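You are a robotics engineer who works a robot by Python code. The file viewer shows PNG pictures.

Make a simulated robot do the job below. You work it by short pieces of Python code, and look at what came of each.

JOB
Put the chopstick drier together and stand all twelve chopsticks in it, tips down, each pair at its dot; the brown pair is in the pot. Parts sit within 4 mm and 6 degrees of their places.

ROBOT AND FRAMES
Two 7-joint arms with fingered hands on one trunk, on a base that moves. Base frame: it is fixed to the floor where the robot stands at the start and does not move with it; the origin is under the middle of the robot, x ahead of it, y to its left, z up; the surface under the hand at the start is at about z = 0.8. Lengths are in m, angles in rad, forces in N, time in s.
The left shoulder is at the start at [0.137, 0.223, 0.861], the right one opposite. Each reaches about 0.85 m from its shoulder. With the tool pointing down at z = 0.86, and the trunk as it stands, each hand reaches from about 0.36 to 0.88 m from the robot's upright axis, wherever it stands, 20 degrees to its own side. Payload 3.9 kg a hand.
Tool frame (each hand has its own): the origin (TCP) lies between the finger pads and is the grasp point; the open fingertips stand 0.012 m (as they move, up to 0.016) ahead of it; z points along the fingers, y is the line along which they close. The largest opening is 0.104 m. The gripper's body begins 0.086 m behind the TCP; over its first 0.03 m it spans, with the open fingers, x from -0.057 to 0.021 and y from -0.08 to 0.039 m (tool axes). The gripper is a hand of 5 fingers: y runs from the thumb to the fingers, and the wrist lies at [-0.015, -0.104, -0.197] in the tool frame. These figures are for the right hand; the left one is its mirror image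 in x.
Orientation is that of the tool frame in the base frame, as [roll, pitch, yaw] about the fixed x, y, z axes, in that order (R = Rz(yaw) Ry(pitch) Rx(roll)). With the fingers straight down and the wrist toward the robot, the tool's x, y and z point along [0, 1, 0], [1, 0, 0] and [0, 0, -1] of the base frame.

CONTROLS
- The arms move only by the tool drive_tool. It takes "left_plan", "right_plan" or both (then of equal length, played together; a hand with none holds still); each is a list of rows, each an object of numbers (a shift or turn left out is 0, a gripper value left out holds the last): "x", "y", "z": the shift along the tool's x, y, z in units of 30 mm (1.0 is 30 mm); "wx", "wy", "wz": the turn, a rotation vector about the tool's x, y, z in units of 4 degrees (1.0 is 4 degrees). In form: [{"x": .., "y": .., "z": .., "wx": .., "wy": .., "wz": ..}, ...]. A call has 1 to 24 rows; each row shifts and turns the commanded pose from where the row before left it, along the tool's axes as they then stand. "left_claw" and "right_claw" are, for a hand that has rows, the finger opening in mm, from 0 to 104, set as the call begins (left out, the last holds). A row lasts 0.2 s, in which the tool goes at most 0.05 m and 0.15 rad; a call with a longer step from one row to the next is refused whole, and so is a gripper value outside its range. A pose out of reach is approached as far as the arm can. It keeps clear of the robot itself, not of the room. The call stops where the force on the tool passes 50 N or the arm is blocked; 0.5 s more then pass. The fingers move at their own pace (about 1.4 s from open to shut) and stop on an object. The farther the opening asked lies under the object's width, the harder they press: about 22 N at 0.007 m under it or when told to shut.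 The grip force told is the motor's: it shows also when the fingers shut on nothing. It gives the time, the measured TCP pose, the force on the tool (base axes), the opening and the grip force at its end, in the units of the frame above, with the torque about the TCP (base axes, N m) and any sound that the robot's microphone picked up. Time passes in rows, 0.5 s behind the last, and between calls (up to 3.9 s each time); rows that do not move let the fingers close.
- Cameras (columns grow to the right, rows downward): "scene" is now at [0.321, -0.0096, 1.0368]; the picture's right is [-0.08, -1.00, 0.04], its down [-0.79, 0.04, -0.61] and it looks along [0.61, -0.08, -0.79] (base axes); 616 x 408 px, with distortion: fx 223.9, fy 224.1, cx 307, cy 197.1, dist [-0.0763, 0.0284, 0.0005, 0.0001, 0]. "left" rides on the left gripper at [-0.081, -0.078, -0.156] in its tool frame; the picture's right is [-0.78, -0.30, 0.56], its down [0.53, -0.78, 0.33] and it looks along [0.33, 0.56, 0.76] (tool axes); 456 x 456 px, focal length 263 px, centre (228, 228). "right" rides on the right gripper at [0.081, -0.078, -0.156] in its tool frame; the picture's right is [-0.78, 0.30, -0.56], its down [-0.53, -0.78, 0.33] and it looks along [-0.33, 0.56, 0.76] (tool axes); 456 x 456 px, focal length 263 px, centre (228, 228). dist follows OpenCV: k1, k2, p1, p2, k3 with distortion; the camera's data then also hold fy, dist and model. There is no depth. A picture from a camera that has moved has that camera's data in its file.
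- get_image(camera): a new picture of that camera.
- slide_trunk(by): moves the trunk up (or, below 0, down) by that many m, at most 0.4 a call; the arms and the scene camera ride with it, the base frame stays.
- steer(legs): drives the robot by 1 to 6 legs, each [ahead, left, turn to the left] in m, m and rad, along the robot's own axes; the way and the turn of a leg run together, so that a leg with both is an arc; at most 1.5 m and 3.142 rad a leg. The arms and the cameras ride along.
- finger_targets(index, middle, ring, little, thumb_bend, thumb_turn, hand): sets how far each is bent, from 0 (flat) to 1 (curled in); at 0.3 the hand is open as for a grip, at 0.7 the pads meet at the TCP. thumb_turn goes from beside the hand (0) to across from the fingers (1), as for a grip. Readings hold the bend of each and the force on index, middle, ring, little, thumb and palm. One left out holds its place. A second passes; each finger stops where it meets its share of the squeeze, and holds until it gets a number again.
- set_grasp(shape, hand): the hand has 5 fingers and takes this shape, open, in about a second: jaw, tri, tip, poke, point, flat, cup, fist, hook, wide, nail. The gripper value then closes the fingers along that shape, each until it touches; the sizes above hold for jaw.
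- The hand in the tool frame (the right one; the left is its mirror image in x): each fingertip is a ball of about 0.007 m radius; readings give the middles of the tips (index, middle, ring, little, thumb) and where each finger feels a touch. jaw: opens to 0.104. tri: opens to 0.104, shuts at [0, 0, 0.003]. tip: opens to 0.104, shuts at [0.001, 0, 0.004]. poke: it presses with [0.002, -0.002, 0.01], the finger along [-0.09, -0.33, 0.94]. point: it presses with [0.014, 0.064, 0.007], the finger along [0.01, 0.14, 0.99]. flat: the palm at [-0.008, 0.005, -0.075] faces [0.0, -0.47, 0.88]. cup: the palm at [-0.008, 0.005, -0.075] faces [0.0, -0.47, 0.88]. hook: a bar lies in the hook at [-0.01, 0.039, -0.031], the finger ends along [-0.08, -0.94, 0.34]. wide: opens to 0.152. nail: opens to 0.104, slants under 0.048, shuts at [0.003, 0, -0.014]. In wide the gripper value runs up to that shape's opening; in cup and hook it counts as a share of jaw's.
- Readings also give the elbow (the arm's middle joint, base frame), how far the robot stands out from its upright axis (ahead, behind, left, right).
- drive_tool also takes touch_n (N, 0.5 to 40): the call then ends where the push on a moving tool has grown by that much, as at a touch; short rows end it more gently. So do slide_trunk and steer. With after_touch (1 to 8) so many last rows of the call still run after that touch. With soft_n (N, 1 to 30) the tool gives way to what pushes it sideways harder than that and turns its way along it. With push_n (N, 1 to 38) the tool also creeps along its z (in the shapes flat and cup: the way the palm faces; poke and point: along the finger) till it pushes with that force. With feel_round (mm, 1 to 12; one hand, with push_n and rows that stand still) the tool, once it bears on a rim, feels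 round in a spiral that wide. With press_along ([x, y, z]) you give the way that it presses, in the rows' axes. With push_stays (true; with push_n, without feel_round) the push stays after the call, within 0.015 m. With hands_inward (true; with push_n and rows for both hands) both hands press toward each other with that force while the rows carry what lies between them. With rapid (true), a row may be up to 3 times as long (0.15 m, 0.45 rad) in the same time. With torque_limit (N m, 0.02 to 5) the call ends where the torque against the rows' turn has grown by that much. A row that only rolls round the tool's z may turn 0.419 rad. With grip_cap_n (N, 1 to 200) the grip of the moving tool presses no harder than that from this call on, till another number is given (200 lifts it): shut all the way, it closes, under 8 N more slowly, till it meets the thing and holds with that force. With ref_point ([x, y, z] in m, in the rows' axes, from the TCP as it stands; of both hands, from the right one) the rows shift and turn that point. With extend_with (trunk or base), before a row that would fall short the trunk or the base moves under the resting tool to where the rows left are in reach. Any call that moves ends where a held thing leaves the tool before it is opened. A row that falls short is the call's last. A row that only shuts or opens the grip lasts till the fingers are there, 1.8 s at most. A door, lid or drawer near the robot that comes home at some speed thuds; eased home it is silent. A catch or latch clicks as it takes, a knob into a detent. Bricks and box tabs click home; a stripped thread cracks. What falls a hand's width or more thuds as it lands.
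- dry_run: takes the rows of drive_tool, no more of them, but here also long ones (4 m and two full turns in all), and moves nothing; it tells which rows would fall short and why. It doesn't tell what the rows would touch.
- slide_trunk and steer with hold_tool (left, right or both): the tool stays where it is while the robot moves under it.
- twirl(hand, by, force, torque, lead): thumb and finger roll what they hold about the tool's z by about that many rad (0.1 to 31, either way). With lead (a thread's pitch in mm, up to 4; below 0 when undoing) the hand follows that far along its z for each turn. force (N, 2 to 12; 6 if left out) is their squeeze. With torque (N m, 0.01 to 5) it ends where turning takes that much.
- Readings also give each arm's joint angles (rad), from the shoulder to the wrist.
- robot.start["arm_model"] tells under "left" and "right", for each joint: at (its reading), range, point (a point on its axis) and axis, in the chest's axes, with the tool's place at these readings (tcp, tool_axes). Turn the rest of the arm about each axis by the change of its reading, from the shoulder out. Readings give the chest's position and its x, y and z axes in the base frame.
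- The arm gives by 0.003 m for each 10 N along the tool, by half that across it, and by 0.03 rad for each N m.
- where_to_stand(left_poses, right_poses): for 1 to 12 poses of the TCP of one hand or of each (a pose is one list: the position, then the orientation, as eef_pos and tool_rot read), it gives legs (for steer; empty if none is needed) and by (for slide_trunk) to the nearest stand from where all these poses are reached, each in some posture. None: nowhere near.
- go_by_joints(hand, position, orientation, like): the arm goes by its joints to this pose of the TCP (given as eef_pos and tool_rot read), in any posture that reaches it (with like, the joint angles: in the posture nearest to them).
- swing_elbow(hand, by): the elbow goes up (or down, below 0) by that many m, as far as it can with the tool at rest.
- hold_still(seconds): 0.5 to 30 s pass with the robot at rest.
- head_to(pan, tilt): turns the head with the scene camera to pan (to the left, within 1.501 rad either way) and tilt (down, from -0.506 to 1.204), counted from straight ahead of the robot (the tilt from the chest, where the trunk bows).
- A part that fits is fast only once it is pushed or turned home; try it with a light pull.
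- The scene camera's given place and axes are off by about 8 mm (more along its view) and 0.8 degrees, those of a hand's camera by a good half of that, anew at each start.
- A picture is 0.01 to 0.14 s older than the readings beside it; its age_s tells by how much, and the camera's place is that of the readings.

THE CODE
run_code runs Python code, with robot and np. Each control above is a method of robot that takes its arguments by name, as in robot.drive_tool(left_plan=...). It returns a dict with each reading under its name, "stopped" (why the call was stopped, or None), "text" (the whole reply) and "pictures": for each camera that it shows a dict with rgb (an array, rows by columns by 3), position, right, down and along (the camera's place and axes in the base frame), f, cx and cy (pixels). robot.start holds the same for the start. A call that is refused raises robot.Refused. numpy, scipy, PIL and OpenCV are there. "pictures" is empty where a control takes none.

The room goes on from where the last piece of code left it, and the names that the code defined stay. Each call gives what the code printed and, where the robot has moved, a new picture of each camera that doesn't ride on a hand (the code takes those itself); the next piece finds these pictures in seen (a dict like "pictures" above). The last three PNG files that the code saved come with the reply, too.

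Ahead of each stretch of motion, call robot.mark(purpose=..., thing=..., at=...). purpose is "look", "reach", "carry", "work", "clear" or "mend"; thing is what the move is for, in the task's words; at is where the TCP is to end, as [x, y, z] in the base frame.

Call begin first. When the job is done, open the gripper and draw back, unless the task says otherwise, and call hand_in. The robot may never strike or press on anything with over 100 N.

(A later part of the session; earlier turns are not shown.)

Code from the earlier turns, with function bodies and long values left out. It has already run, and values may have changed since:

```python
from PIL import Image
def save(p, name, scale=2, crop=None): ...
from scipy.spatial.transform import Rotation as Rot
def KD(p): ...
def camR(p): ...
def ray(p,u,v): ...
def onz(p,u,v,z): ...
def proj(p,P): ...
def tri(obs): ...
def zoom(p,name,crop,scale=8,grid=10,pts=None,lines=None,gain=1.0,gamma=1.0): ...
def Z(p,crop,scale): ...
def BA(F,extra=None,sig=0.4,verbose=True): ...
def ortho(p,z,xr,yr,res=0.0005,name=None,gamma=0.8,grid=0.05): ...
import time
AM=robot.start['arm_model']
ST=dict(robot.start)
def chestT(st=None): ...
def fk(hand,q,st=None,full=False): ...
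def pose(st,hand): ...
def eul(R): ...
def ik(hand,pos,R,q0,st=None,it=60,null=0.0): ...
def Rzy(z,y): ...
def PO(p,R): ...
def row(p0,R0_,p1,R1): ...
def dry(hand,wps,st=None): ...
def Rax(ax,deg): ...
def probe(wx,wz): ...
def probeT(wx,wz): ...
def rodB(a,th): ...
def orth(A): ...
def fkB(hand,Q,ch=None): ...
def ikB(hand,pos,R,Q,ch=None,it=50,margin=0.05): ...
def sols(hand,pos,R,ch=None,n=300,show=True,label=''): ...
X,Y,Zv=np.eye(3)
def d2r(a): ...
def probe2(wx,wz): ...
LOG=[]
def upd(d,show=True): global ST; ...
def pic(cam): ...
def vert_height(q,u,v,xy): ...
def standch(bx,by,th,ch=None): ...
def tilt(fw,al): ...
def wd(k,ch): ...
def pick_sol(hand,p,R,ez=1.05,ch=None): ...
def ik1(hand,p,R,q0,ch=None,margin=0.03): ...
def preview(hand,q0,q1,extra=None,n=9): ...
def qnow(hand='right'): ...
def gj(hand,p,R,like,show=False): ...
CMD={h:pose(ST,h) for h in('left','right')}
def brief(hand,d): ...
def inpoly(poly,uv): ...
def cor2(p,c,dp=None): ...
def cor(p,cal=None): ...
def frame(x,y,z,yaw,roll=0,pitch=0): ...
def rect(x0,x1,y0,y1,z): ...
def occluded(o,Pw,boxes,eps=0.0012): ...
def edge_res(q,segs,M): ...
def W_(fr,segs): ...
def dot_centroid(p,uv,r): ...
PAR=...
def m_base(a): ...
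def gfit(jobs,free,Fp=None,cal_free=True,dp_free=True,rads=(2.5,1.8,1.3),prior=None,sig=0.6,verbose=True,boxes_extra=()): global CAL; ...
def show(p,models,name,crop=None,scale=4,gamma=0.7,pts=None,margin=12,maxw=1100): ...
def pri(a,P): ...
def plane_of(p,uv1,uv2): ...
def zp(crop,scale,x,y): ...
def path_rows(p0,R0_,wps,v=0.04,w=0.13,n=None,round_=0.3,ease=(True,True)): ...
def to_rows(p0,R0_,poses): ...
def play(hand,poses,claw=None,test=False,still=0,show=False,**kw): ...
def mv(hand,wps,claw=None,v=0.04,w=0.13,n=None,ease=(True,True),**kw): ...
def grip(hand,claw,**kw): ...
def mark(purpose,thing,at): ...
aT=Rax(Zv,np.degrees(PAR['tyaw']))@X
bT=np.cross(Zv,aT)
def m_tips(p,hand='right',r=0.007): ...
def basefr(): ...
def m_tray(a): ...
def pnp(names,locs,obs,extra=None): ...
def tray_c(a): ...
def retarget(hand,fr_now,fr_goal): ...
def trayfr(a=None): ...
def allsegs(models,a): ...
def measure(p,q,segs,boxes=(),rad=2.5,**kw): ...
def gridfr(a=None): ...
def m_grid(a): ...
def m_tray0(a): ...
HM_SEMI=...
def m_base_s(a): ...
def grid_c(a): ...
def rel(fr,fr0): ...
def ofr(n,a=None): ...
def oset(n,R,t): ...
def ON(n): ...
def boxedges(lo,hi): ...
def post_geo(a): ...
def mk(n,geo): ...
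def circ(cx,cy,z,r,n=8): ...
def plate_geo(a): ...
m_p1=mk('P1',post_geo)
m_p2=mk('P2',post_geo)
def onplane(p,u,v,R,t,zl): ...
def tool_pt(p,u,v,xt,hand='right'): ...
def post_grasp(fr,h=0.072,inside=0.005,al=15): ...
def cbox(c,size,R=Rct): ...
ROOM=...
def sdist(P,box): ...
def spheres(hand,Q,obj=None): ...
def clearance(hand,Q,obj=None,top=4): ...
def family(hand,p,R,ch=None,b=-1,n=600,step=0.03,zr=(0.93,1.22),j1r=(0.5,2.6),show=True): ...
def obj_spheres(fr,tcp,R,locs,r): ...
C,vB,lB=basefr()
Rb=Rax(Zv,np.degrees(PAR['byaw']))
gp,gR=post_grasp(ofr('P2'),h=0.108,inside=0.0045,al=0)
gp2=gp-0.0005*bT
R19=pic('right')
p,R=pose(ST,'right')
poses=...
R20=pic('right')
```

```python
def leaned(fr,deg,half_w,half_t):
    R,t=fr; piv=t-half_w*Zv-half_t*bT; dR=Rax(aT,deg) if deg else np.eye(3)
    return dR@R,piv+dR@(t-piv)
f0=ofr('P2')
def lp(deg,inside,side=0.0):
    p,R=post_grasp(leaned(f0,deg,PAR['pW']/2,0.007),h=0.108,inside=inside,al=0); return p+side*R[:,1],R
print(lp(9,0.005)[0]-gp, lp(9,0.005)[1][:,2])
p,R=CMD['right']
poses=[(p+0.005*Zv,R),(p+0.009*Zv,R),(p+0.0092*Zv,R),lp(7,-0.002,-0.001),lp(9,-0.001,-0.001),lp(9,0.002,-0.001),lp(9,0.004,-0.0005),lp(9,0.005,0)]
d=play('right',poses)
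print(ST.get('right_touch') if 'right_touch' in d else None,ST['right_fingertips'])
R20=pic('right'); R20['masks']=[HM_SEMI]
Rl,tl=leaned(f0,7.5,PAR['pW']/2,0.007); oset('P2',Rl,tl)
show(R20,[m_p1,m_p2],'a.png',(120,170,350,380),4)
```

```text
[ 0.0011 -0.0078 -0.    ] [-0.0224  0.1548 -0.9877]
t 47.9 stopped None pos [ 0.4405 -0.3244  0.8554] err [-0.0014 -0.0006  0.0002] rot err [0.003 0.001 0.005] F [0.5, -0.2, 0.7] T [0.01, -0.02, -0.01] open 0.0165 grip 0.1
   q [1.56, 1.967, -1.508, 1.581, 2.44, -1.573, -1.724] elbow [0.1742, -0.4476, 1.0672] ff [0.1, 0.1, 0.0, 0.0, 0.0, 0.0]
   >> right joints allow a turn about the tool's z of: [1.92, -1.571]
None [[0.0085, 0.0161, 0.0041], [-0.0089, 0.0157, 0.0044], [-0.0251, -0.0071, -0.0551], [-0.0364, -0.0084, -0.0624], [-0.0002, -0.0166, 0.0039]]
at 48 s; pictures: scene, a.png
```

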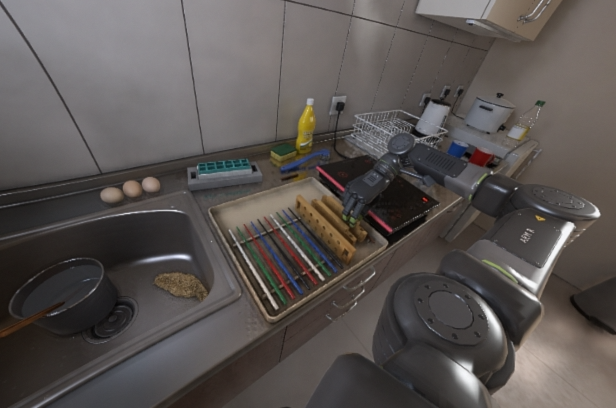

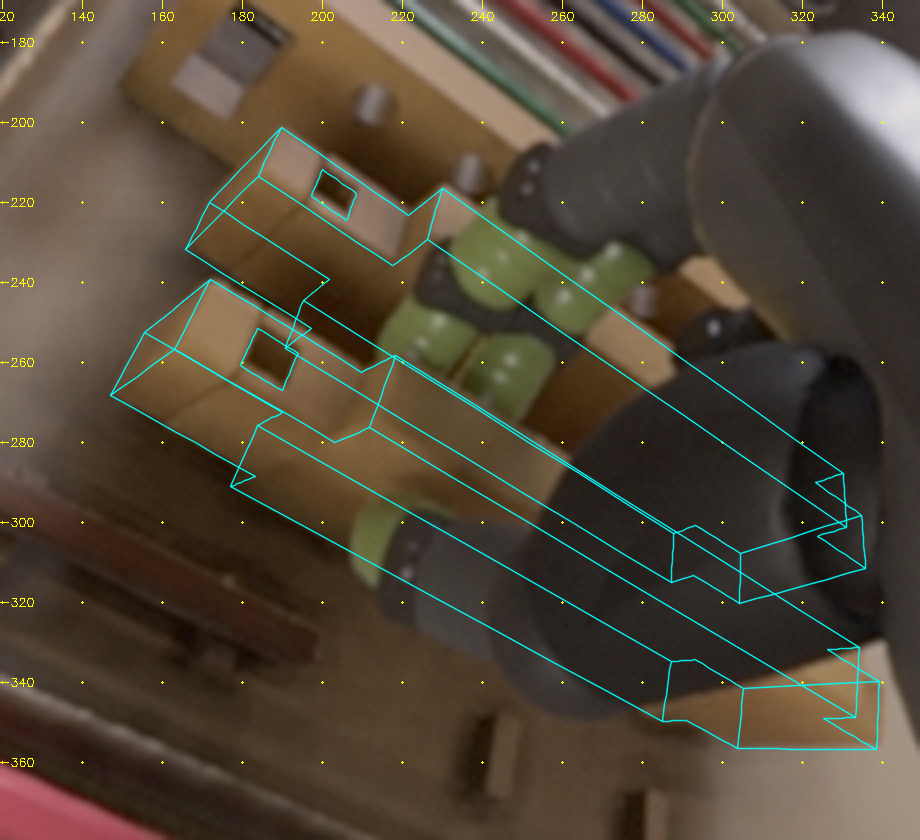

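```python
d=grip('right',0)
R21=pic('right'); R21['masks']=[HM_SEMI]
gfit([(R21,[m_p2])],ON('P2'),cal_free=False,dp_free=False,rads=(3,2,1.3))
def inhand(n,hand='right',p=None):
    pos,R=pose(p['st'] if p else ST,hand)
    if p is not None and 'dp' in p:
        dp=p['dp']; Rd=Rot.from_rotvec(dp[3:]).as_matrix(); pos=p['position']+dp[:3]+Rd@(pos-p['position']); R=Rd@R
    Ro,to=ofr(n); return R.T@Ro,R.T@(to-pos)
print(inhand('P2',p=R21))
def sim(hand,poses,q0=None,margin=0.01):
    q=qnow(hand) if q0 is None else np.array(q0); out=[];er=[]
    for p,R in poses:
        Q,e,_=ikB(hand,p,R,q[None],it=8,margin=margin); q=Q[0]; out.append(q); er.append(e[0])
    return np.array(out),np.array(er)
def joint_rots(hand,q0,q1,n): return fkB(hand,np.linspace(q0,q1,n))[1]
def smooth_poses(wp,Rs,n,lead=0):
    from scipy.interpolate import PchipInterpolator
    wp=np.array(wp,float); s=np.linspace(0,1,len(wp)); f=PchipInterpolator(s,wp,axis=0)
    from scipy.spatial.transform import Slerp
    sl=Slerp(np.linspace(0,1,len(Rs)),Rot.from_matrix(Rs))
    wt=np.ones(n); wt[-1]=0.4; wt[-2]=0.8; wt[0]=0.7; u=np.cumsum(wt)/wt.sum()
    return [(f(x),sl(min(x,1)).as_matrix()) for x in u]
def steps(p0,R0_,poses):
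    r=to_rows(p0,R0_,poses); return max(np.linalg.norm([a['x'],a['y'],a['z']])*0.03 for a in r),max(np.linalg.norm([a['wx'],a['wy'],a['wz']])*np.radians(4) for a in r)
p0,R0_=CMD['right']
pl=p0+0.075*Zv
hp,hR=post_grasp((Rb,C+PAR['so']*lB+0.075*Zv),h=0.108,inside=0.005,al=0); hp=hp-0.01*vB
ql,_,_=ik1('right',pl,R0_,qnow()); qp,e,_=ik1('right',hp,hR,[1.85,0.36,-2.1,1.15,0.45,-1.82,-2.69]); print(ql,qp,e)
Rs=joint_rots('right',ql,qp,9); Rs[0]=R0_; Rs[-1]=hR
print([round(np.linalg.norm(Rot.from_matrix(Rs[i].T@Rs[i+1]).as_rotvec()),2) for i in range(8)])
car=smooth_poses([pl,[0.53,-0.29,0.985],[0.64,-0.21,1.015],[0.73,-0.08,1.025],hp],Rs,24)
print(steps(pl,R0_,car))
Q,er=sim('right',car,ql); print(Q[::3].round(2),er.max()); print(fkB('right',Q)[2][::3,3].round(2))
post_sp=obj_spheres(ofr('P2'),p0,R0_,[(x,0,z) for x in(-0.018,0.018) for z in(-0.01,0.03,0.08,0.12,0.148)],0.011)
print(clearance('right',Q,post_sp))
print(dry('right',[(pl,R0_)]+car[1::2])['text'].split('\n')[0])
```

```text
t 49.3 stopped None pos [ 0.4404 -0.3245  0.8553] err [-0.0015 -0.0007  0.0001] rot err [ 0.002 -0.001  0.001] F [-0.9, 0.6, 0.1] T [-0.03, -0.01, -0.01] open 0.0078 grip 22.2
   q [1.56, 1.967, -1.508, 1.581, 2.44, -1.571, -1.724] elbow [0.1735, -0.4492, 1.0666] ff [11.7, 10.0, 0.1, 0.1, 21.8, 0.0]
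   >> right joints allow a turn about the tool's z of: [1.92, -1.571]
   tips [[0.0093, 0.0106, 0.0042], [-0.0092, 0.0124, 0.0033], [-0.0251, -0.0067, -0.0623], [-0.0362, -0.0078, -0.067], [0.0002, -0.0102, 0.0029]]
P2x=0.5476(0.2) P2y=-0.3030(0.2) P2z=0.8346(0.3) P2yaw=0.0248(2.2) P2roll=-0.0173(3.9) P2pitch=0.0016(3.7)
edges n/median|r| [(121, 0.23)]
(array([[ 0.0077, -0.0236,  0.9997],
       [-0.0447, -0.9987, -0.0232],
       [ 0.999 , -0.0445, -0.0088]]), array([-0.1092,  0.0025,  0.0215]))
[ 1.5727  1.9556 -1.2835  1.5616  2.4439 -1.7313 -1.5465] [ 1.9378  0.3841 -2.107   1.2243  0.4568 -1.8595 -2.7664] 2.286194212017875e-16
[np.float64(0.32), np.float64(0.35), np.float64(0.38), np.float64(0.4), np.float64(0.41), np.float64(0.42), np.float64(0.43), np.float64(0.43)]
(np.float64(0.0292226537445231), np.float64(0.15013517753902347))
[[ 1.56  1.9  -1.22  1.54  2.39 -1.79 -1.54]
 [ 1.    1.67 -0.49  1.44  2.19 -2.   -1.57]
 [-0.1   2.    0.29  1.35  2.26 -1.88 -1.93]
 [-0.37  2.27  0.41  1.26  2.19 -1.82 -2.19]
 [-0.53  2.5   0.46  1.22  2.04 -1.75 -2.37]
 [-0.8   2.56  0.87  1.21  1.53 -1.89 -2.45]
 [-1.08  2.56  1.24  1.31  0.9  -2.   -2.65]
 [-1.14  2.56  1.15  1.46  0.52 -1.91 -2.77]] 0.050305343849489696
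[[ 0.19 -0.45  1.07]
 [ 0.27 -0.42  1.07]
 [ 0.31 -0.37  1.18]
 [ 0.36 -0.29  1.22]
 [ 0.39 -0.22  1.24]
 [ 0.43 -0.18  1.19]
 [ 0.46 -0.16  1.13]
 [ 0.46 -0.16  1.11]]
[(0.028, 'parts', 'obj5', 0), (0.036, 'drier', 'obj5', 21), (0.064, 'counter', 'obj5', 0), (0.078, 'cooker', 'obj9', 0)]
right hand would fall short: row 10, 11, 12, 13 (row 10: joint 2, 6 at its end (1 is at the shoulder); short by 0.007 m and 0.035 rad; another posture of the arm reaches the last pose; with extend_with the robot looks for a place from which the rows are in reach)
at 49 s; pictures: scene
```

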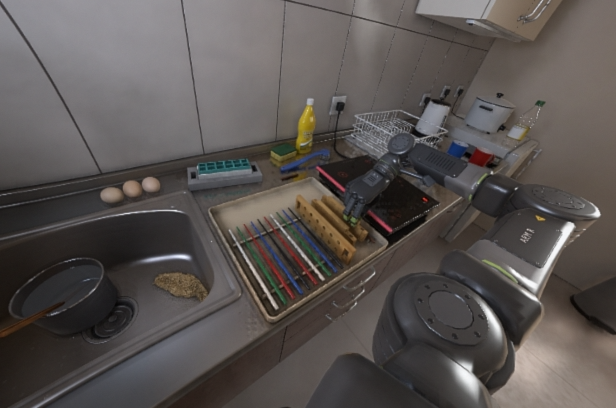

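```python
L_=[l for l in LOG if 'right_joint angles' in l and abs(l['robot x, y, heading'][2]-0.428)<0.01]
def fkpose(l): return fk('right',l['right_joint angles'])
for a,b in zip(L_[:-1],L_[1:]):
    qa,qb=np.array(a['right_joint angles']),np.array(b['right_joint angles'])
    if np.abs(qa-qb).max()<0.1: continue
    poses=path_rows(*fkpose(a),[fkpose(b)],v=0.01,w=0.04)
    Q,er=sim('right',poses,qa); print(a['time'],b['time'],qb.round(2),Q[-1].round(2),'elbow z',b['right_elbow'][2],fkB('right',Q[-1:])[2][0,3,2].round(3))
```

```text
8.1 11.7 [ 1.07  1.14 -0.52  1.97  0.97 -1.64  0.8 ] [-0.22  2.19  0.24  1.97  1.41 -0.8   1.15] elbow z 0.974 1.216
12.6 15.1 [ 0.78  1.24 -0.54  2.09  0.86 -1.4   0.95] [ 0.78  1.25 -0.55  2.09  0.86 -1.4   0.96] elbow z 0.9667 0.961
16.5 19.5 [ 1.3   0.76 -0.69  1.24  0.64 -1.45  0.67] [ 1.29  0.76 -0.68  1.24  0.63 -1.46  0.67] elbow z 0.9606 0.952
19.5 20.6 [ 1.13  0.87 -0.68  1.47  0.51 -1.24  0.77] [ 1.13  0.88 -0.69  1.47  0.51 -1.24  0.77] elbow z 0.934 0.931
24.8 27.1 [ 0.77  1.71 -0.56  1.74  1.42 -0.99  0.46] [ 0.76  1.71 -0.56  1.74  1.42 -0.99  0.46] elbow z 1.0876 1.084
27.1 28.9 [ 0.7   1.71 -0.7   1.76  1.34 -0.81  0.54] [ 0.71  1.71 -0.7   1.76  1.34 -0.81  0.54] elbow z 1.086 1.082
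30.2 33.6 [ 1.41  0.68 -0.69  1.02  0.61 -1.43  0.58] [ 1.42  0.7  -0.74  1.03  0.64 -1.42  0.6 ] elbow z 0.9754 0.978
35.9 38.8 [ 1.42  0.73 -0.66  1.23  0.61 -1.62  0.63] [ 1.43  0.74 -0.67  1.23  0.62 -1.62  0.63] elbow z 0.9847 0.983
38.8 41.8 [ 1.56  1.98 -1.27  1.7   2.31 -1.66 -1.49] [ 1.08  2.07 -1.06  1.7   2.51 -1.49 -1.67] elbow z 1.0727 1.14
41.8 44.1 [ 1.54  1.98 -1.42  1.7   2.31 -1.52 -1.6 ] [ 1.55  1.98 -1.43  1.7   2.3  -1.53 -1.6 ] elbow z 1.0682 1.069
45.9 47.9 [ 1.56  1.97 -1.51  1.58  2.44 -1.57 -1.72] [ 1.56  1.97 -1.51  1.58  2.44 -1.57 -1.72] elbow z 1.0672 1.066
at 49 s; pictures: none, as the robot has not moved
```

```python
p0,R0_=CMD['right']
mark('carry','post of the chopstick drier',C+PAR['so']*lB+0.108*Zv-0.022*vB)
d=mv('right',[(p0+0.07*Zv-0.004*bT,R0_)],v=0.018); print(ST['right_fingertips'])
def carry_obj(n,ih,hand='right'):
    pos,R=pose(ST,hand); oset(n,R@ih[0],pos+R@ih[1])
ih=inhand('P2',p=R21); carry_obj('P2',ih)
R22=pic('right'); R22['masks']=[HM_SEMI]; S22=pic('scene')
show(R22,[m_p2],'a.png',(120,190,360,390),4); show(S22,[m_p2],'b.png',maxw=600)
```

```text
t 50.9 stopped None pos [ 0.442  -0.3279  0.9251] err [-0.0004 -0.0002 -0.0001] rot err [0.001 0.001 0.001] F [-0.3, -0.7, -0.8] T [-0.02, 0.07, 0.01] open 0.0078 grip 22.2
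   q [1.564, 1.963, -1.292, 1.552, 2.449, -1.733, -1.571] elbow [0.1775, -0.4455, 1.0704] ff [12.1, 9.6, 0.0, 0.0, 21.8, 0.0]
   >> right joints allow a turn about the tool's z of: [5.061, -0.524]
[[0.0093, 0.0106, 0.0042], [-0.0092, 0.0124, 0.0033], [-0.0262, -0.0055, -0.0649], [-0.0371, -0.0055, -0.0705], [0.0002, -0.0102, 0.0029]]
at 51 s; pictures: scene, a.png, b.png
```

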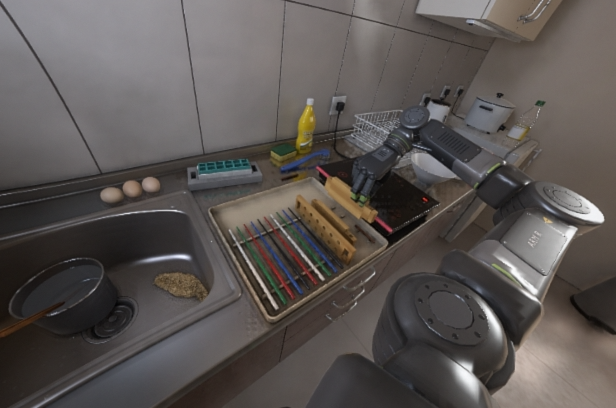

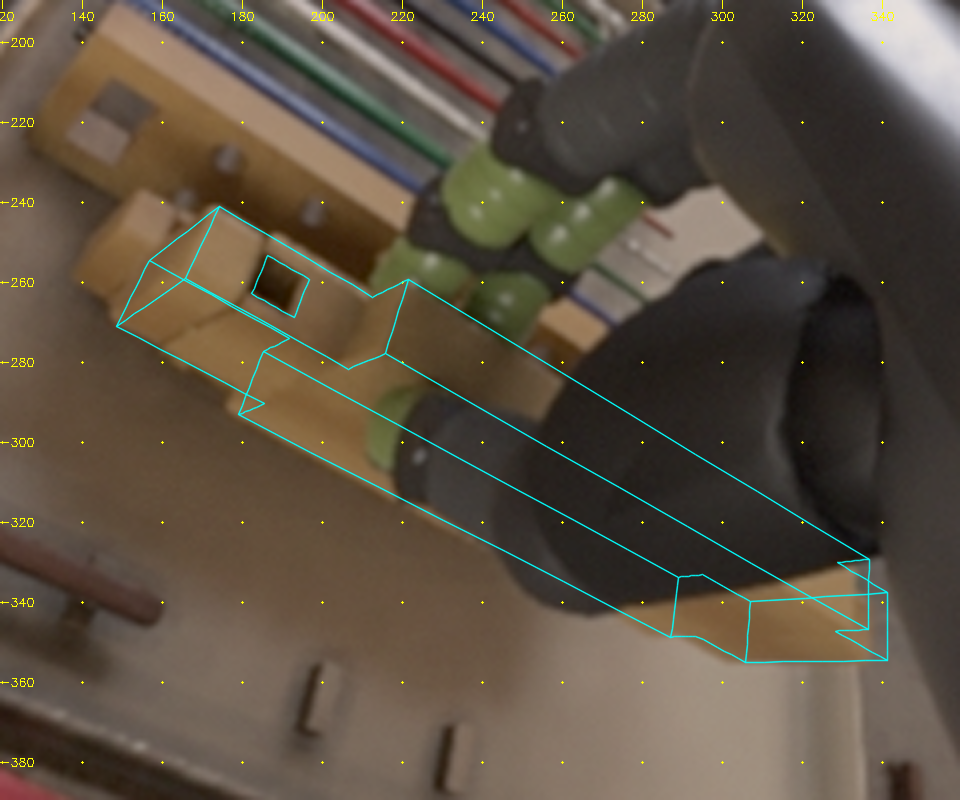

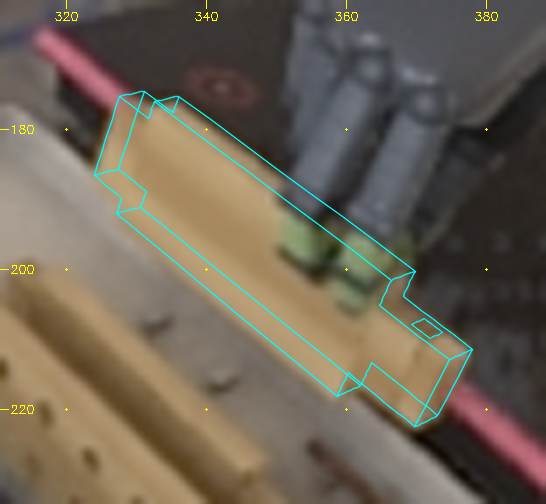

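```python
from scipy.spatial.transform import Slerp
def simB(hand,Pp,Rr,q0,it=3):
    n,T=Pp.shape[:2]; Q=np.tile(np.array(q0,float),(n,1)); out=np.zeros((n,T,7)); er=np.zeros((n,T))
    for t in range(T):
        Q,e,_=ikB(hand,Pp[:,t],Rr[:,t],Q,it=it,margin=0.0); out[:,t]=Q; er[:,t]=e
    return out,er
def timing(n,ease=(0.6,0.8,0.4)):
    wt=np.ones(n); wt[0]=ease[0]; wt[-2]=ease[1]; wt[-1]=ease[2]; return np.cumsum(wt)/wt.sum()
def plan(hand,goal,Rref=None,obj=None,n=24,tail=(),start=None,q0=None,c1=None,c2=None,room=None,iters=10,pop=120,clear=0.035,qgoal=None,sd=None,seed=0,wmax=0.146,lim=0.15,verbose=True):
    p0,R0_=start or CMD[hand]; p1,R1=goal; p1=np.array(p1,float); q0=qnow(hand) if q0 is None else np.array(q0)
    off=p0-fk(hand,q0)[0]
    Rref=[R0_,R1] if Rref is None else [R0_]+list(Rref)[1:-1]+[R1]
    ang=np.concatenate([[0],np.cumsum([max(1e-6,np.linalg.norm(Rot.from_matrix(Rref[i].T@Rref[i+1]).as_rotvec())) for i in range(len(Rref)-1)])])
    sl=Slerp(ang/ang[-1],Rot.from_matrix(Rref)); u=timing(n)
    mu=np.concatenate([(p1-p0)/3+[0,0,0.04] if c1 is None else c1,(p0-p1)/3+[0,0,0.04] if c2 is None else c2,np.zeros(4)])
    sg=np.array([0.06]*6+[0.25]*3+[0.15]) if sd is None else np.array(sd); rg=np.array(AM[hand]['range']); rs=np.random.default_rng(seed); best=None
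    room=room or ROOM
    def build(Xs):
        uu=u[None,:,None]; A=p0+Xs[:,None,0:3]; B=p1+Xs[:,None,3:6]
        Pp=(1-uu)**3*p0+3*(1-uu)**2*uu*A+3*(1-uu)*uu**2*B+uu**3*p1
        ur=np.clip(u[None]+np.clip(Xs[:,9:10],-0.9,0.9)*u*(1-u),0,1)
        Rr=sl(ur.ravel()).as_matrix()@Rot.from_rotvec((4*(u*(1-u))[None,:,None]*Xs[:,None,6:9]).reshape(-1,3)).as_matrix()
        return Pp,Rr.reshape(len(Xs),n,3,3)
    for k in range(iters):
        Xs=mu+sg*rs.standard_normal((pop,10)); Xs[0]=mu
        if best is not None: Xs[1]=best[1]
        Pp,Rr=build(Xs); Pa,Ra=Pp,Rr
        if len(tail):
            Pa=np.concatenate([Pp,np.tile(np.array([t[0] for t in tail])[None],(pop,1,1))],1); Ra=np.concatenate([Rr,np.tile(np.array([t[1] for t in tail])[None],(pop,1,1,1))],1)
        Q,er=simB(hand,Pa-off,Ra,q0)
        mg=np.minimum(Q-rg[:,0],rg[:,1]-Q).min(2)
        S,names=spheres(hand,Q[:,:n].reshape(-1,7),obj)
        D=np.min([(sdist(S[...,:3]+off,b)-S[...,3]).min(1) for b in room.values()],0).reshape(pop,n)
        dp=np.linalg.norm(np.diff(np.concatenate([np.tile(p0,(pop,1,1)),Pp],1),axis=1),axis=2)
        Rall=np.concatenate([np.tile(R0_,(pop,1,1,1)),Rr],1)
        dw=np.arccos(np.clip((np.einsum('ntij,ntij->nt',Rall[:,:-1],Rall[:,1:])-1)/2,-1,1))
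        dq=np.abs(np.diff(np.concatenate([np.tile(q0,(pop,1,1)),Q],1),axis=1)).max(2)
        cost=dp.sum(1)+0.1*dw.sum(1)+0.03*dq.sum(1)+200*er.max(1)+3*np.maximum(lim-mg,0).max(1)+0.3*np.maximum(lim-mg,0).sum(1)+6*np.maximum(clear-D,0).sum(1)+50*np.maximum(dp-0.046,0).sum(1)+30*np.maximum(dw-wmax,0).sum(1)+2*np.maximum(dq-0.28,0).sum(1)
        if qgoal is not None: cost+=0.15*np.linalg.norm(Q[:,n-1]-qgoal,axis=1)
        o=np.argsort(cost); el=Xs[o[:pop//8]]; mu=el.mean(0); sg=0.75*el.std(0)+0.3*sg
        i=o[0]
        if best is None or cost[i]<best[0]: best=(cost[i],Xs[i].copy(),Pp[i],Rr[i],Q[i],dict(err=er[i].max(),margin=mg[i].min(),dp=dp[i].max(),dw=dw[i].max(),dq=dq[i].max(),length=dp[i].sum(),turn=dw[i].sum(),clear=D[i].min()))
    if verbose:
        print('cost %.2f'%best[0],{k:round(float(v),3) for k,v in best[5].items()},'q end',best[4][-1].round(2),'x',best[1].round(2))
        print('   tcp',best[2][::4].round(2).tolist(),'elbow z',fkB(hand,best[4])[2][::3,3,2].round(2),clearance(hand,best[4][:n],obj,3))
    plan.last=best
    return [(best[2][t],best[3][t]) for t in range(n)]
gfit([(R22,[m_p2]),(S22,[m_p2])],ON('P2'),cal_free=False,rads=(3,2,1.3))
ih=inhand('P2',p=R22); print(ih)
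def tcp_for(fr,ih): R=fr[0]@ih[0].T; return fr[1]-R@ih[1],R
post_locs=[(x,0,z) for x in(-0.018,0.018) for z in(-0.01,0.03,0.08,0.12,0.148)]
post_sp=[list(ih[0]@np.array(l)+ih[1])+[0.011] for l in post_locs]
sockL=C+PAR['so']*lB
goal=tcp_for((Rb,sockL+0.065*Zv-0.004*vB),ih)
tail=[tcp_for((Rb,sockL+z*Zv),ih) for z in(0.045,0.025,0.0)]
qp,e,_=ik1('right',*goal,[1.85,0.36,-2.1,1.15,0.45,-1.82,-2.69])
t0=time.time()
car=plan('right',goal,joint_rots('right',qnow(),qp,9),post_sp,tail=tail,iters=14,qgoal=qp,clear=0.03)
print(time.time()-t0); play('right',car,test=True)
```

```text
P2x=0.5475(0.9) P2y=-0.3068(1.0) P2z=0.9016(1.0) P2yaw=-0.0028(2.6) P2roll=-0.0074(4.3) P2pitch=0.0238(3.5)
edges n/median|r| [(126, 0.3), (60, 0.18)]
dp [[0.2, 0.6, -0.1, 0.5, -0.4, -0.1], [-0.2, -0.6, 0.1, -1.3, 0.4, -0.8]]
(array([[ 0.0323, -0.0181,  0.9993],
       [-0.0489, -0.9987, -0.0165],
       [ 0.9983, -0.0483, -0.0332]]), array([-0.1071,  0.0013,  0.0239]))
cost 2.10 {'err': 0.0, 'margin': 0.0, 'dp': 0.045, 'dw': 0.146, 'dq': 0.282, 'length': 0.567, 'turn': 3.171, 'clear': 0.016} q end [ 1.86  0.26 -2.29  1.05  0.65 -1.76 -2.62] x [ 0.23  0.28  0.07  0.07 -0.08  0.11  0.19 -0.13  0.13  0.05]
   tcp [[0.46, -0.31, 0.93], [0.57, -0.19, 0.97], [0.67, -0.11, 1.01], [0.75, -0.06, 1.03], [0.8, -0.02, 1.04], [0.81, 0.02, 1.03]] elbow z [1.07 1.05 1.09 1.13 1.15 1.15 1.14 1.12 1.1 ] [(0.018, 'drier', 'obj0', 23), (0.02, 'parts', 'obj5', 0), (0.048, 'counter', 'obj0', 23)]
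6.385450839996338
24 rows: every row is in reach
at 51 s; pictures: scene
```

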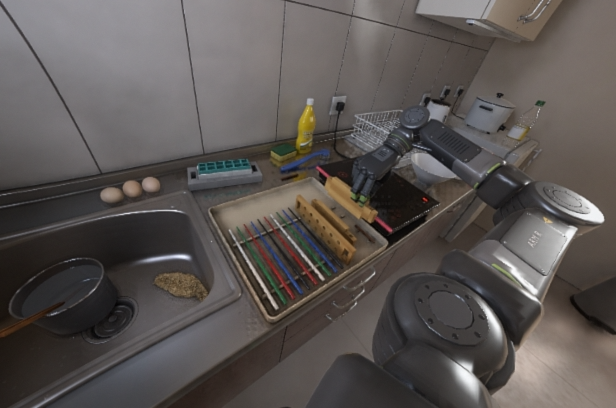

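```python
print(plan.last[4][::2].round(2))
d=play('right',car); print(ST['right_fingertips'])
carry_obj('P2',ih)
R23=pic('right'); R23['masks']=[HM_SEMI]; S23=pic('scene')
show(R23,[m_p2,m_base_s,m_grid],'a.png',(120,150,420,456),4)
```

```text
[[ 1.55  1.89 -1.22  1.59  2.38 -1.72 -1.51]
 [ 1.55  1.59 -1.02  1.6   2.12 -1.83 -1.37]
 [ 1.65  1.27 -0.97  1.5   1.85 -2.01 -1.39]
 [ 1.97  1.06 -1.36  1.34  1.74 -2.01 -1.6 ]
 [ 2.07  0.85 -1.52  1.16  1.62 -2.01 -1.86]
 [ 2.1   0.67 -1.61  0.98  1.48 -1.99 -2.15]
 [ 2.1   0.52 -1.69  0.83  1.35 -1.94 -2.42]
 [ 2.1   0.42 -1.78  0.75  1.24 -1.87 -2.64]
 [ 2.09  0.37 -1.87  0.77  1.13 -1.8  -2.77]
 [ 2.07  0.35 -1.98  0.88  1.   -1.76 -2.81]
 [ 2.05  0.34 -2.11  1.02  0.86 -1.75 -2.78]
 [ 2.01  0.3  -2.24  1.12  0.71 -1.78 -2.71]
 [ 1.95  0.28 -2.28  1.1   0.66 -1.78 -2.68]
 [ 1.86  0.26 -2.29  1.05  0.65 -1.76 -2.62]]
t 56.9 stopped None pos [0.7925 0.0415 0.9997] err [-0.0005  0.0011 -0.0007] rot err [0.001 0.006 0.001] F [-0.2, -0.3, -0.9] T [-0.02, 0.06, -0.02] open 0.0078 grip 22.0
   q [2.023, 0.271, -2.353, 1.143, 0.75, -1.766, -2.656] elbow [0.4554, -0.0589, 1.1266] ff [11.2, 10.3, 0.0, 0.0, 21.5, 0.0]
   >> right joints allow a turn about the tool's z of: [6.283, -0.524]
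[[0.0093, 0.0106, 0.0042], [-0.0092, 0.0124, 0.0033], [-0.0262, -0.0055, -0.0649], [-0.0371, -0.0055, -0.0705], [-0.0009, -0.0106, 0.0031]]
at 57 s; pictures: scene, a.png
```

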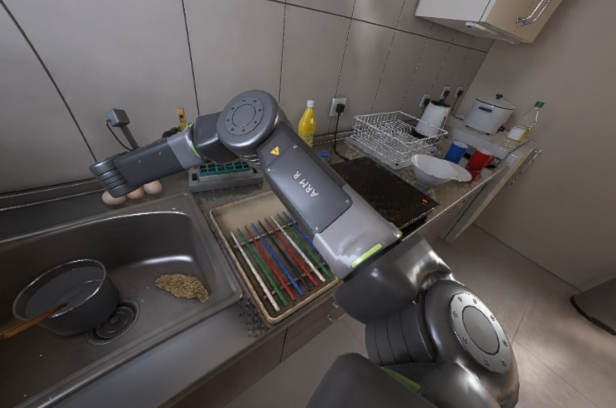

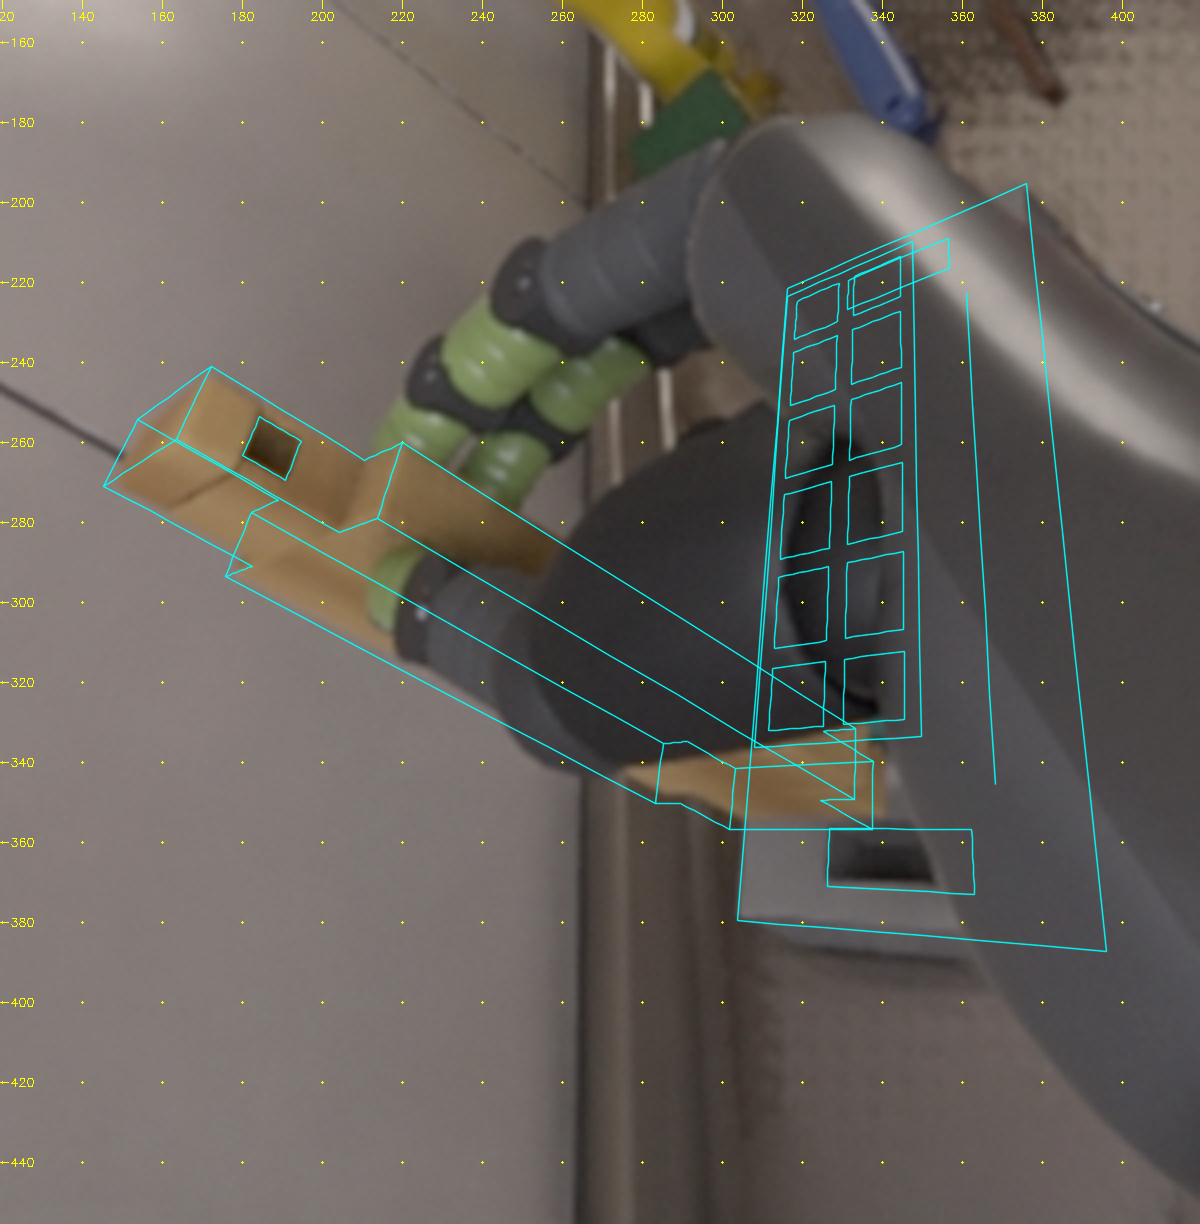

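```python
HM_P=[(210,264),(217,250),(220,239),(241,220),(249,208),(299,183),(320,176),(346,182),(420,235),(456,253),(456,456),(425,456),(361,392),(349,366),(338.5,331),(307,338),(267,346),(245,334),(238,324),(219,316),(210,302),(214,289),(227,285),(254,291),(262,280),(249,279)]
for p in (R21,R22,R23): p['masks']=[HM_P]
def m_base_l(a):
    s,b=m_base(a); fr=frame(a['bx'],a['by'],a['bz'],a['byaw'])
    return s[[0,1,2,3]+list(range(8,16))],[]
m_base_l.pol=[-1,-1,0,-1]+[1]*8
z23=Z(R23,(120,150),4)
def post_c(n):
    def f(a):
        w,t,H=a['pW']/2,a['pT']/2,a['pH']; lw,uw=a['plW']/2,a['puW']/2; top=H+a['puH']; lb=-a['plH']
        return W_(ofr(n,a),[(-uw,-t,top),(uw,t,top),(-w,-t,H),(w,t,H),(-lw,t,lb),(lw,t,lb),(-uw,0,H+a['phz']),(-uw,t,top)])
    return f
pnp(ON('P2'),post_c('P2'),[(0,z23(212,367)),(1,z23(109,486)),(2,z23(403,443)),(3,z23(229,574)),(4,z23(885,813)),(5,z23(738,816)),(6,z23(272,446)),(7,z23(178,438))])
gfit([(R23,[m_p2,m_base_l])],ON('P2'),cal_free=False,rads=(2.5,1.8,1.3))
ih2=inhand('P2',p=R23); print(ih2); print(rel(ofr('P2'),(Rb,sockL)))
show(R23,[m_p2,m_base_l],'a.png',(135,230,385,400),5)
```

```text
{'P2x': 0.8098, 'P2y': 0.0368, 'P2z': 0.8913, 'P2yaw': -0.0075, 'P2roll': -0.0166, 'P2pitch': 0.0159} res [-0.2 -0.2 -0.4  0.2  0.  -1.   0.5 -0.1 -0.8  0.4  0.5 -0.1  0.5  0.2 -0.1  0.5]
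P2x=0.8106(0.7) P2y=0.0377(0.3) P2z=0.8889(0.8) P2yaw=-0.0023(4.8) P2roll=0.0026(3.0) P2pitch=0.0486(4.2)
edges n/median|r| [(158, 0.28)]
dp [[-0.0, 1.1, -0.3, 1.5, -0.1, 0.1]]
(array([[-0.0161, -0.0208,  0.9997],
       [-0.0454, -0.9987, -0.0215],
       [ 0.9988, -0.0457,  0.0152]]), array([-0.1095,  0.0047,  0.023 ]))
(array([-0.0065, -0.0007,  0.0614]), array([-0.0147,  3.1264, -0.0893]))
at 57 s; pictures: a.png
```

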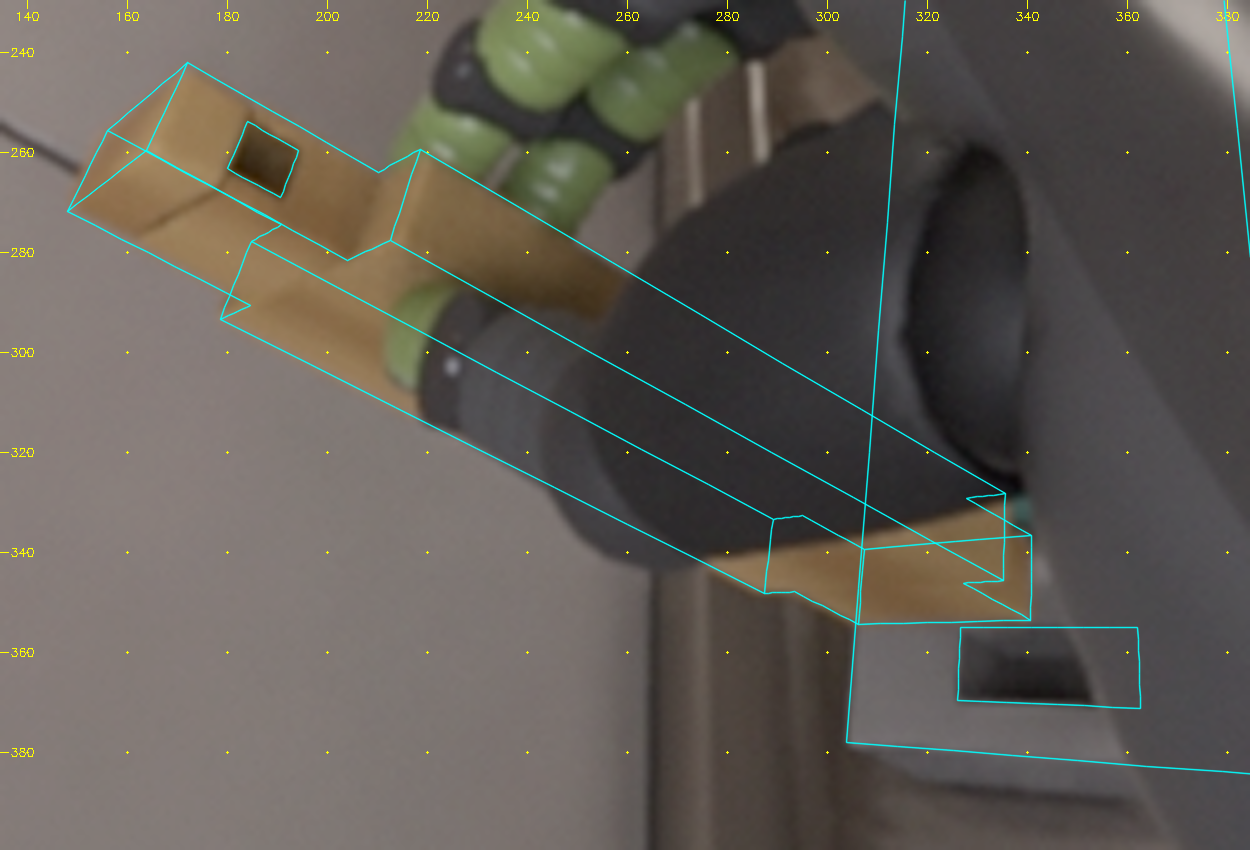

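```python
Rn,tn=ofr('P2'); Rn2=Rax(lB,-0.6)@Rn
p1,R1_=retarget('right',(Rn2,tn),(Rb,sockL+0.0225*Zv))
d=mv('right',[(p1+0.02*Zv,R1_),(p1,R1_)],v=0.011)
carry_obj('P2',ih2)
R24=pic('right'); R24['masks']=[HM_P]
gfit([(R24,[m_p2,m_base_l])],ON('P2'),cal_free=False,rads=(2.5,1.8,1.3))
print(inhand('P2',p=R24)); print(rel(ofr('P2'),(Rb,sockL)))
a=show(R24,[m_p2,m_base_l],None,(270,320,370,390),9); b=zoom(R24,None,(270,320,370,390),9,gamma=0.6)
Image.fromarray(np.vstack([a,b])).save('a.png')
```

```text
t 58.3 stopped None pos [0.7947 0.0418 0.9611] err [-0.      0.0009  0.0005] rot err [-0.003  0.003 -0.002] F [-0.3, -0.6, -0.9] T [0.0, 0.02, 0.01] open 0.0079 grip 21.8
   q [1.922, 0.244, -2.372, 1.082, 0.702, -1.766, -2.569] elbow [0.4574, -0.051, 1.0937] ff [12.1, 9.5, 0.0, 0.0, 21.6, 0.0]
   >> right joints allow a turn about the tool's z of: [6.283, -0.524]
P2x=0.8188(0.8) P2y=0.0363(0.4) P2z=0.8488(0.6) P2yaw=-0.0017(6.0) P2roll=0.0134(2.9) P2pitch=0.0030(4.3)
edges n/median|r| [(126, 0.27)]
dp [[-0.9, 1.0, -0.9, 2.9, 0.8, -1.5]]
(array([[-0.0192, -0.0104,  0.9998],
       [-0.0453, -0.9989, -0.0113],
       [ 0.9988, -0.0455,  0.0187]]), array([-0.1111,  0.0052,  0.0251]))
(array([ 0.0017, -0.0014,  0.0213]), array([ 0.4485,  0.6507, -0.2777]))
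at 58 s; pictures: scene, a.png
```

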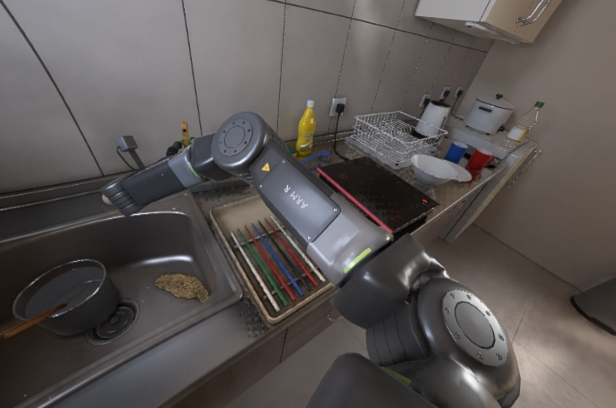

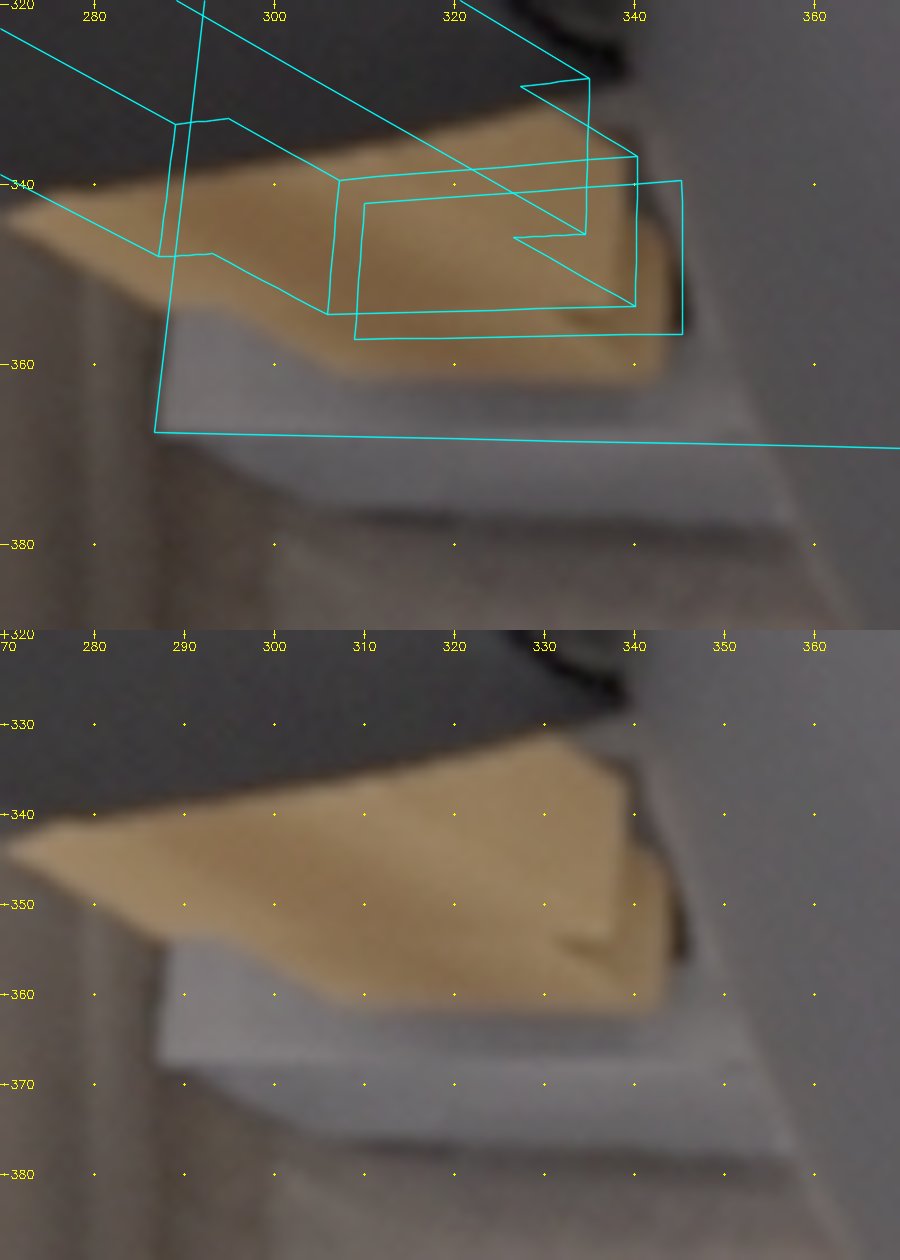

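```python
R25=pic('right'); R25['masks']=[HM_P]; R25['dp']=R24['dp'].copy()
print(ST['right_fingertips'])
zoom(R25,'a.png',(135,225,375,385),5,gamma=0.65)
```

```text
[[0.0093, 0.0106, 0.0042], [-0.0102, 0.0107, 0.004], [-0.0251, -0.0043, -0.0649], [-0.0371, -0.0055, -0.0705], [-0.0002, -0.0106, 0.0035]]
at 58 s; pictures: a.png
```

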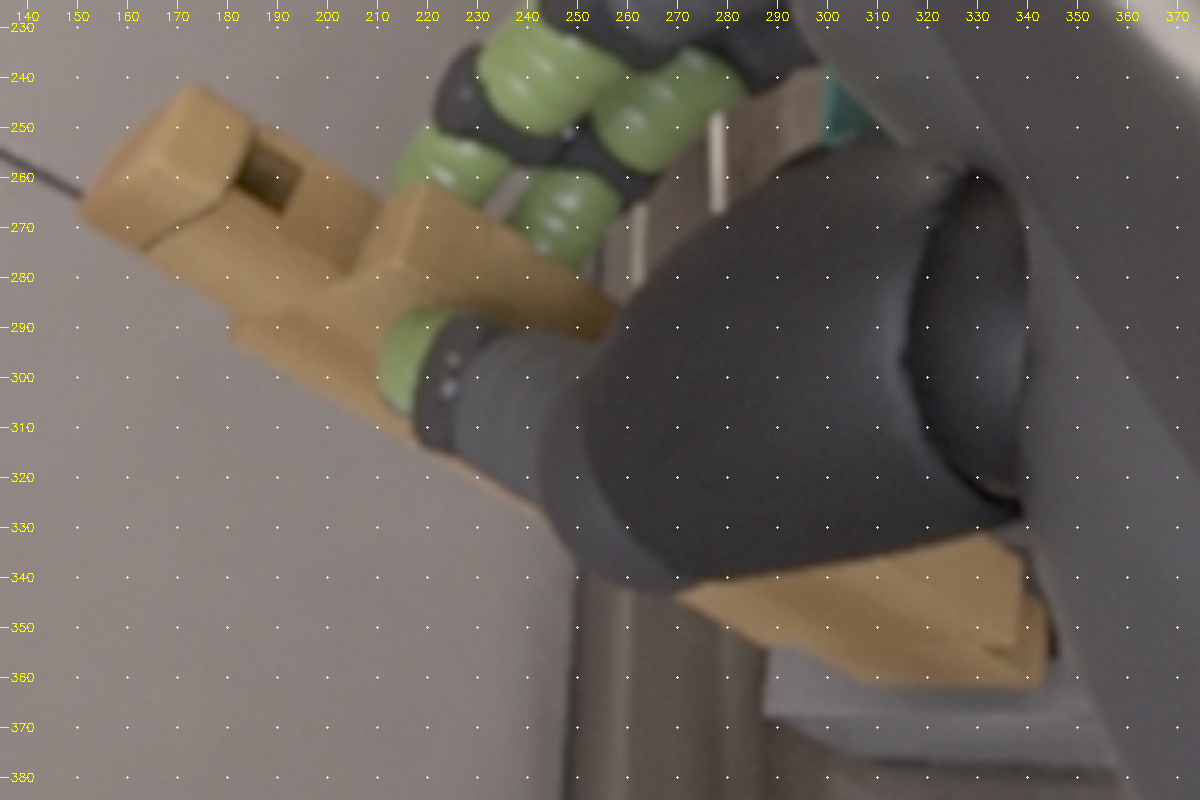

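```python
z25=Z(R25,(135,225),5)
pnp(ON('P2'),post_c('P2'),[(0,z25(190,84)),(1,z25(81,211)),(2,z25(425,182)),(3,z25(229,335)),(4,z25(1042,686)),(5,z25(864,683)),(6,z25(268,175)),(7,z25(158,172))])
gfit([(R25,[m_p2,m_base_l]),(R24,[m_p2,m_base_l])],ON('P2'),cal_free=False,rads=(2,1.5,1.3))
ih3=inhand('P2',p=R25); print(ih3); print(rel(ofr('P2'),(Rb,sockL)))
Rn,tn=ofr('P2'); print('tip',Rb.T@(tn-Rn[:,2]*PAR['plH']-sockL))
show(R25,[m_p2,m_base_l],'a.png',(135,225,375,385),5)
```

```text
{'P2x': 0.8165, 'P2y': 0.0423, 'P2z': 0.8486, 'P2yaw': -0.054, 'P2roll': 0.0529, 'P2pitch': 0.0152} res [ 1.6 -0.6 -0.1  1.8 -0.1 -0.7  0.2 -0.3 -0.5  0.7  0.3 -0.8  0.2  1.1 -1.5 -1.1]
P2x=0.8156(0.4) P2y=0.0429(0.2) P2z=0.8494(0.4) P2yaw=-0.0205(3.1) P2roll=0.0524(1.8) P2pitch=0.0134(2.8)
edges n/median|r| [(163, 0.28), (164, 0.29)]
dp [[-0.9, 1.1, -1.0, 2.9, 0.8, -1.6], [-1.0, 1.1, -0.8, 2.9, 0.7, -1.5]]
(array([[-0.0325,  0.0274,  0.9991],
       [-0.0266, -0.9993,  0.0265],
       [ 0.9991, -0.0257,  0.0332]]), array([-0.1105, -0.0009,  0.021 ]))
(array([-0.002 ,  0.0048,  0.0219]), array([ 2.6393,  1.3996, -1.3667]))
tip [-0.0024  0.0057  0.0043]
at 58 s; pictures: a.png
```

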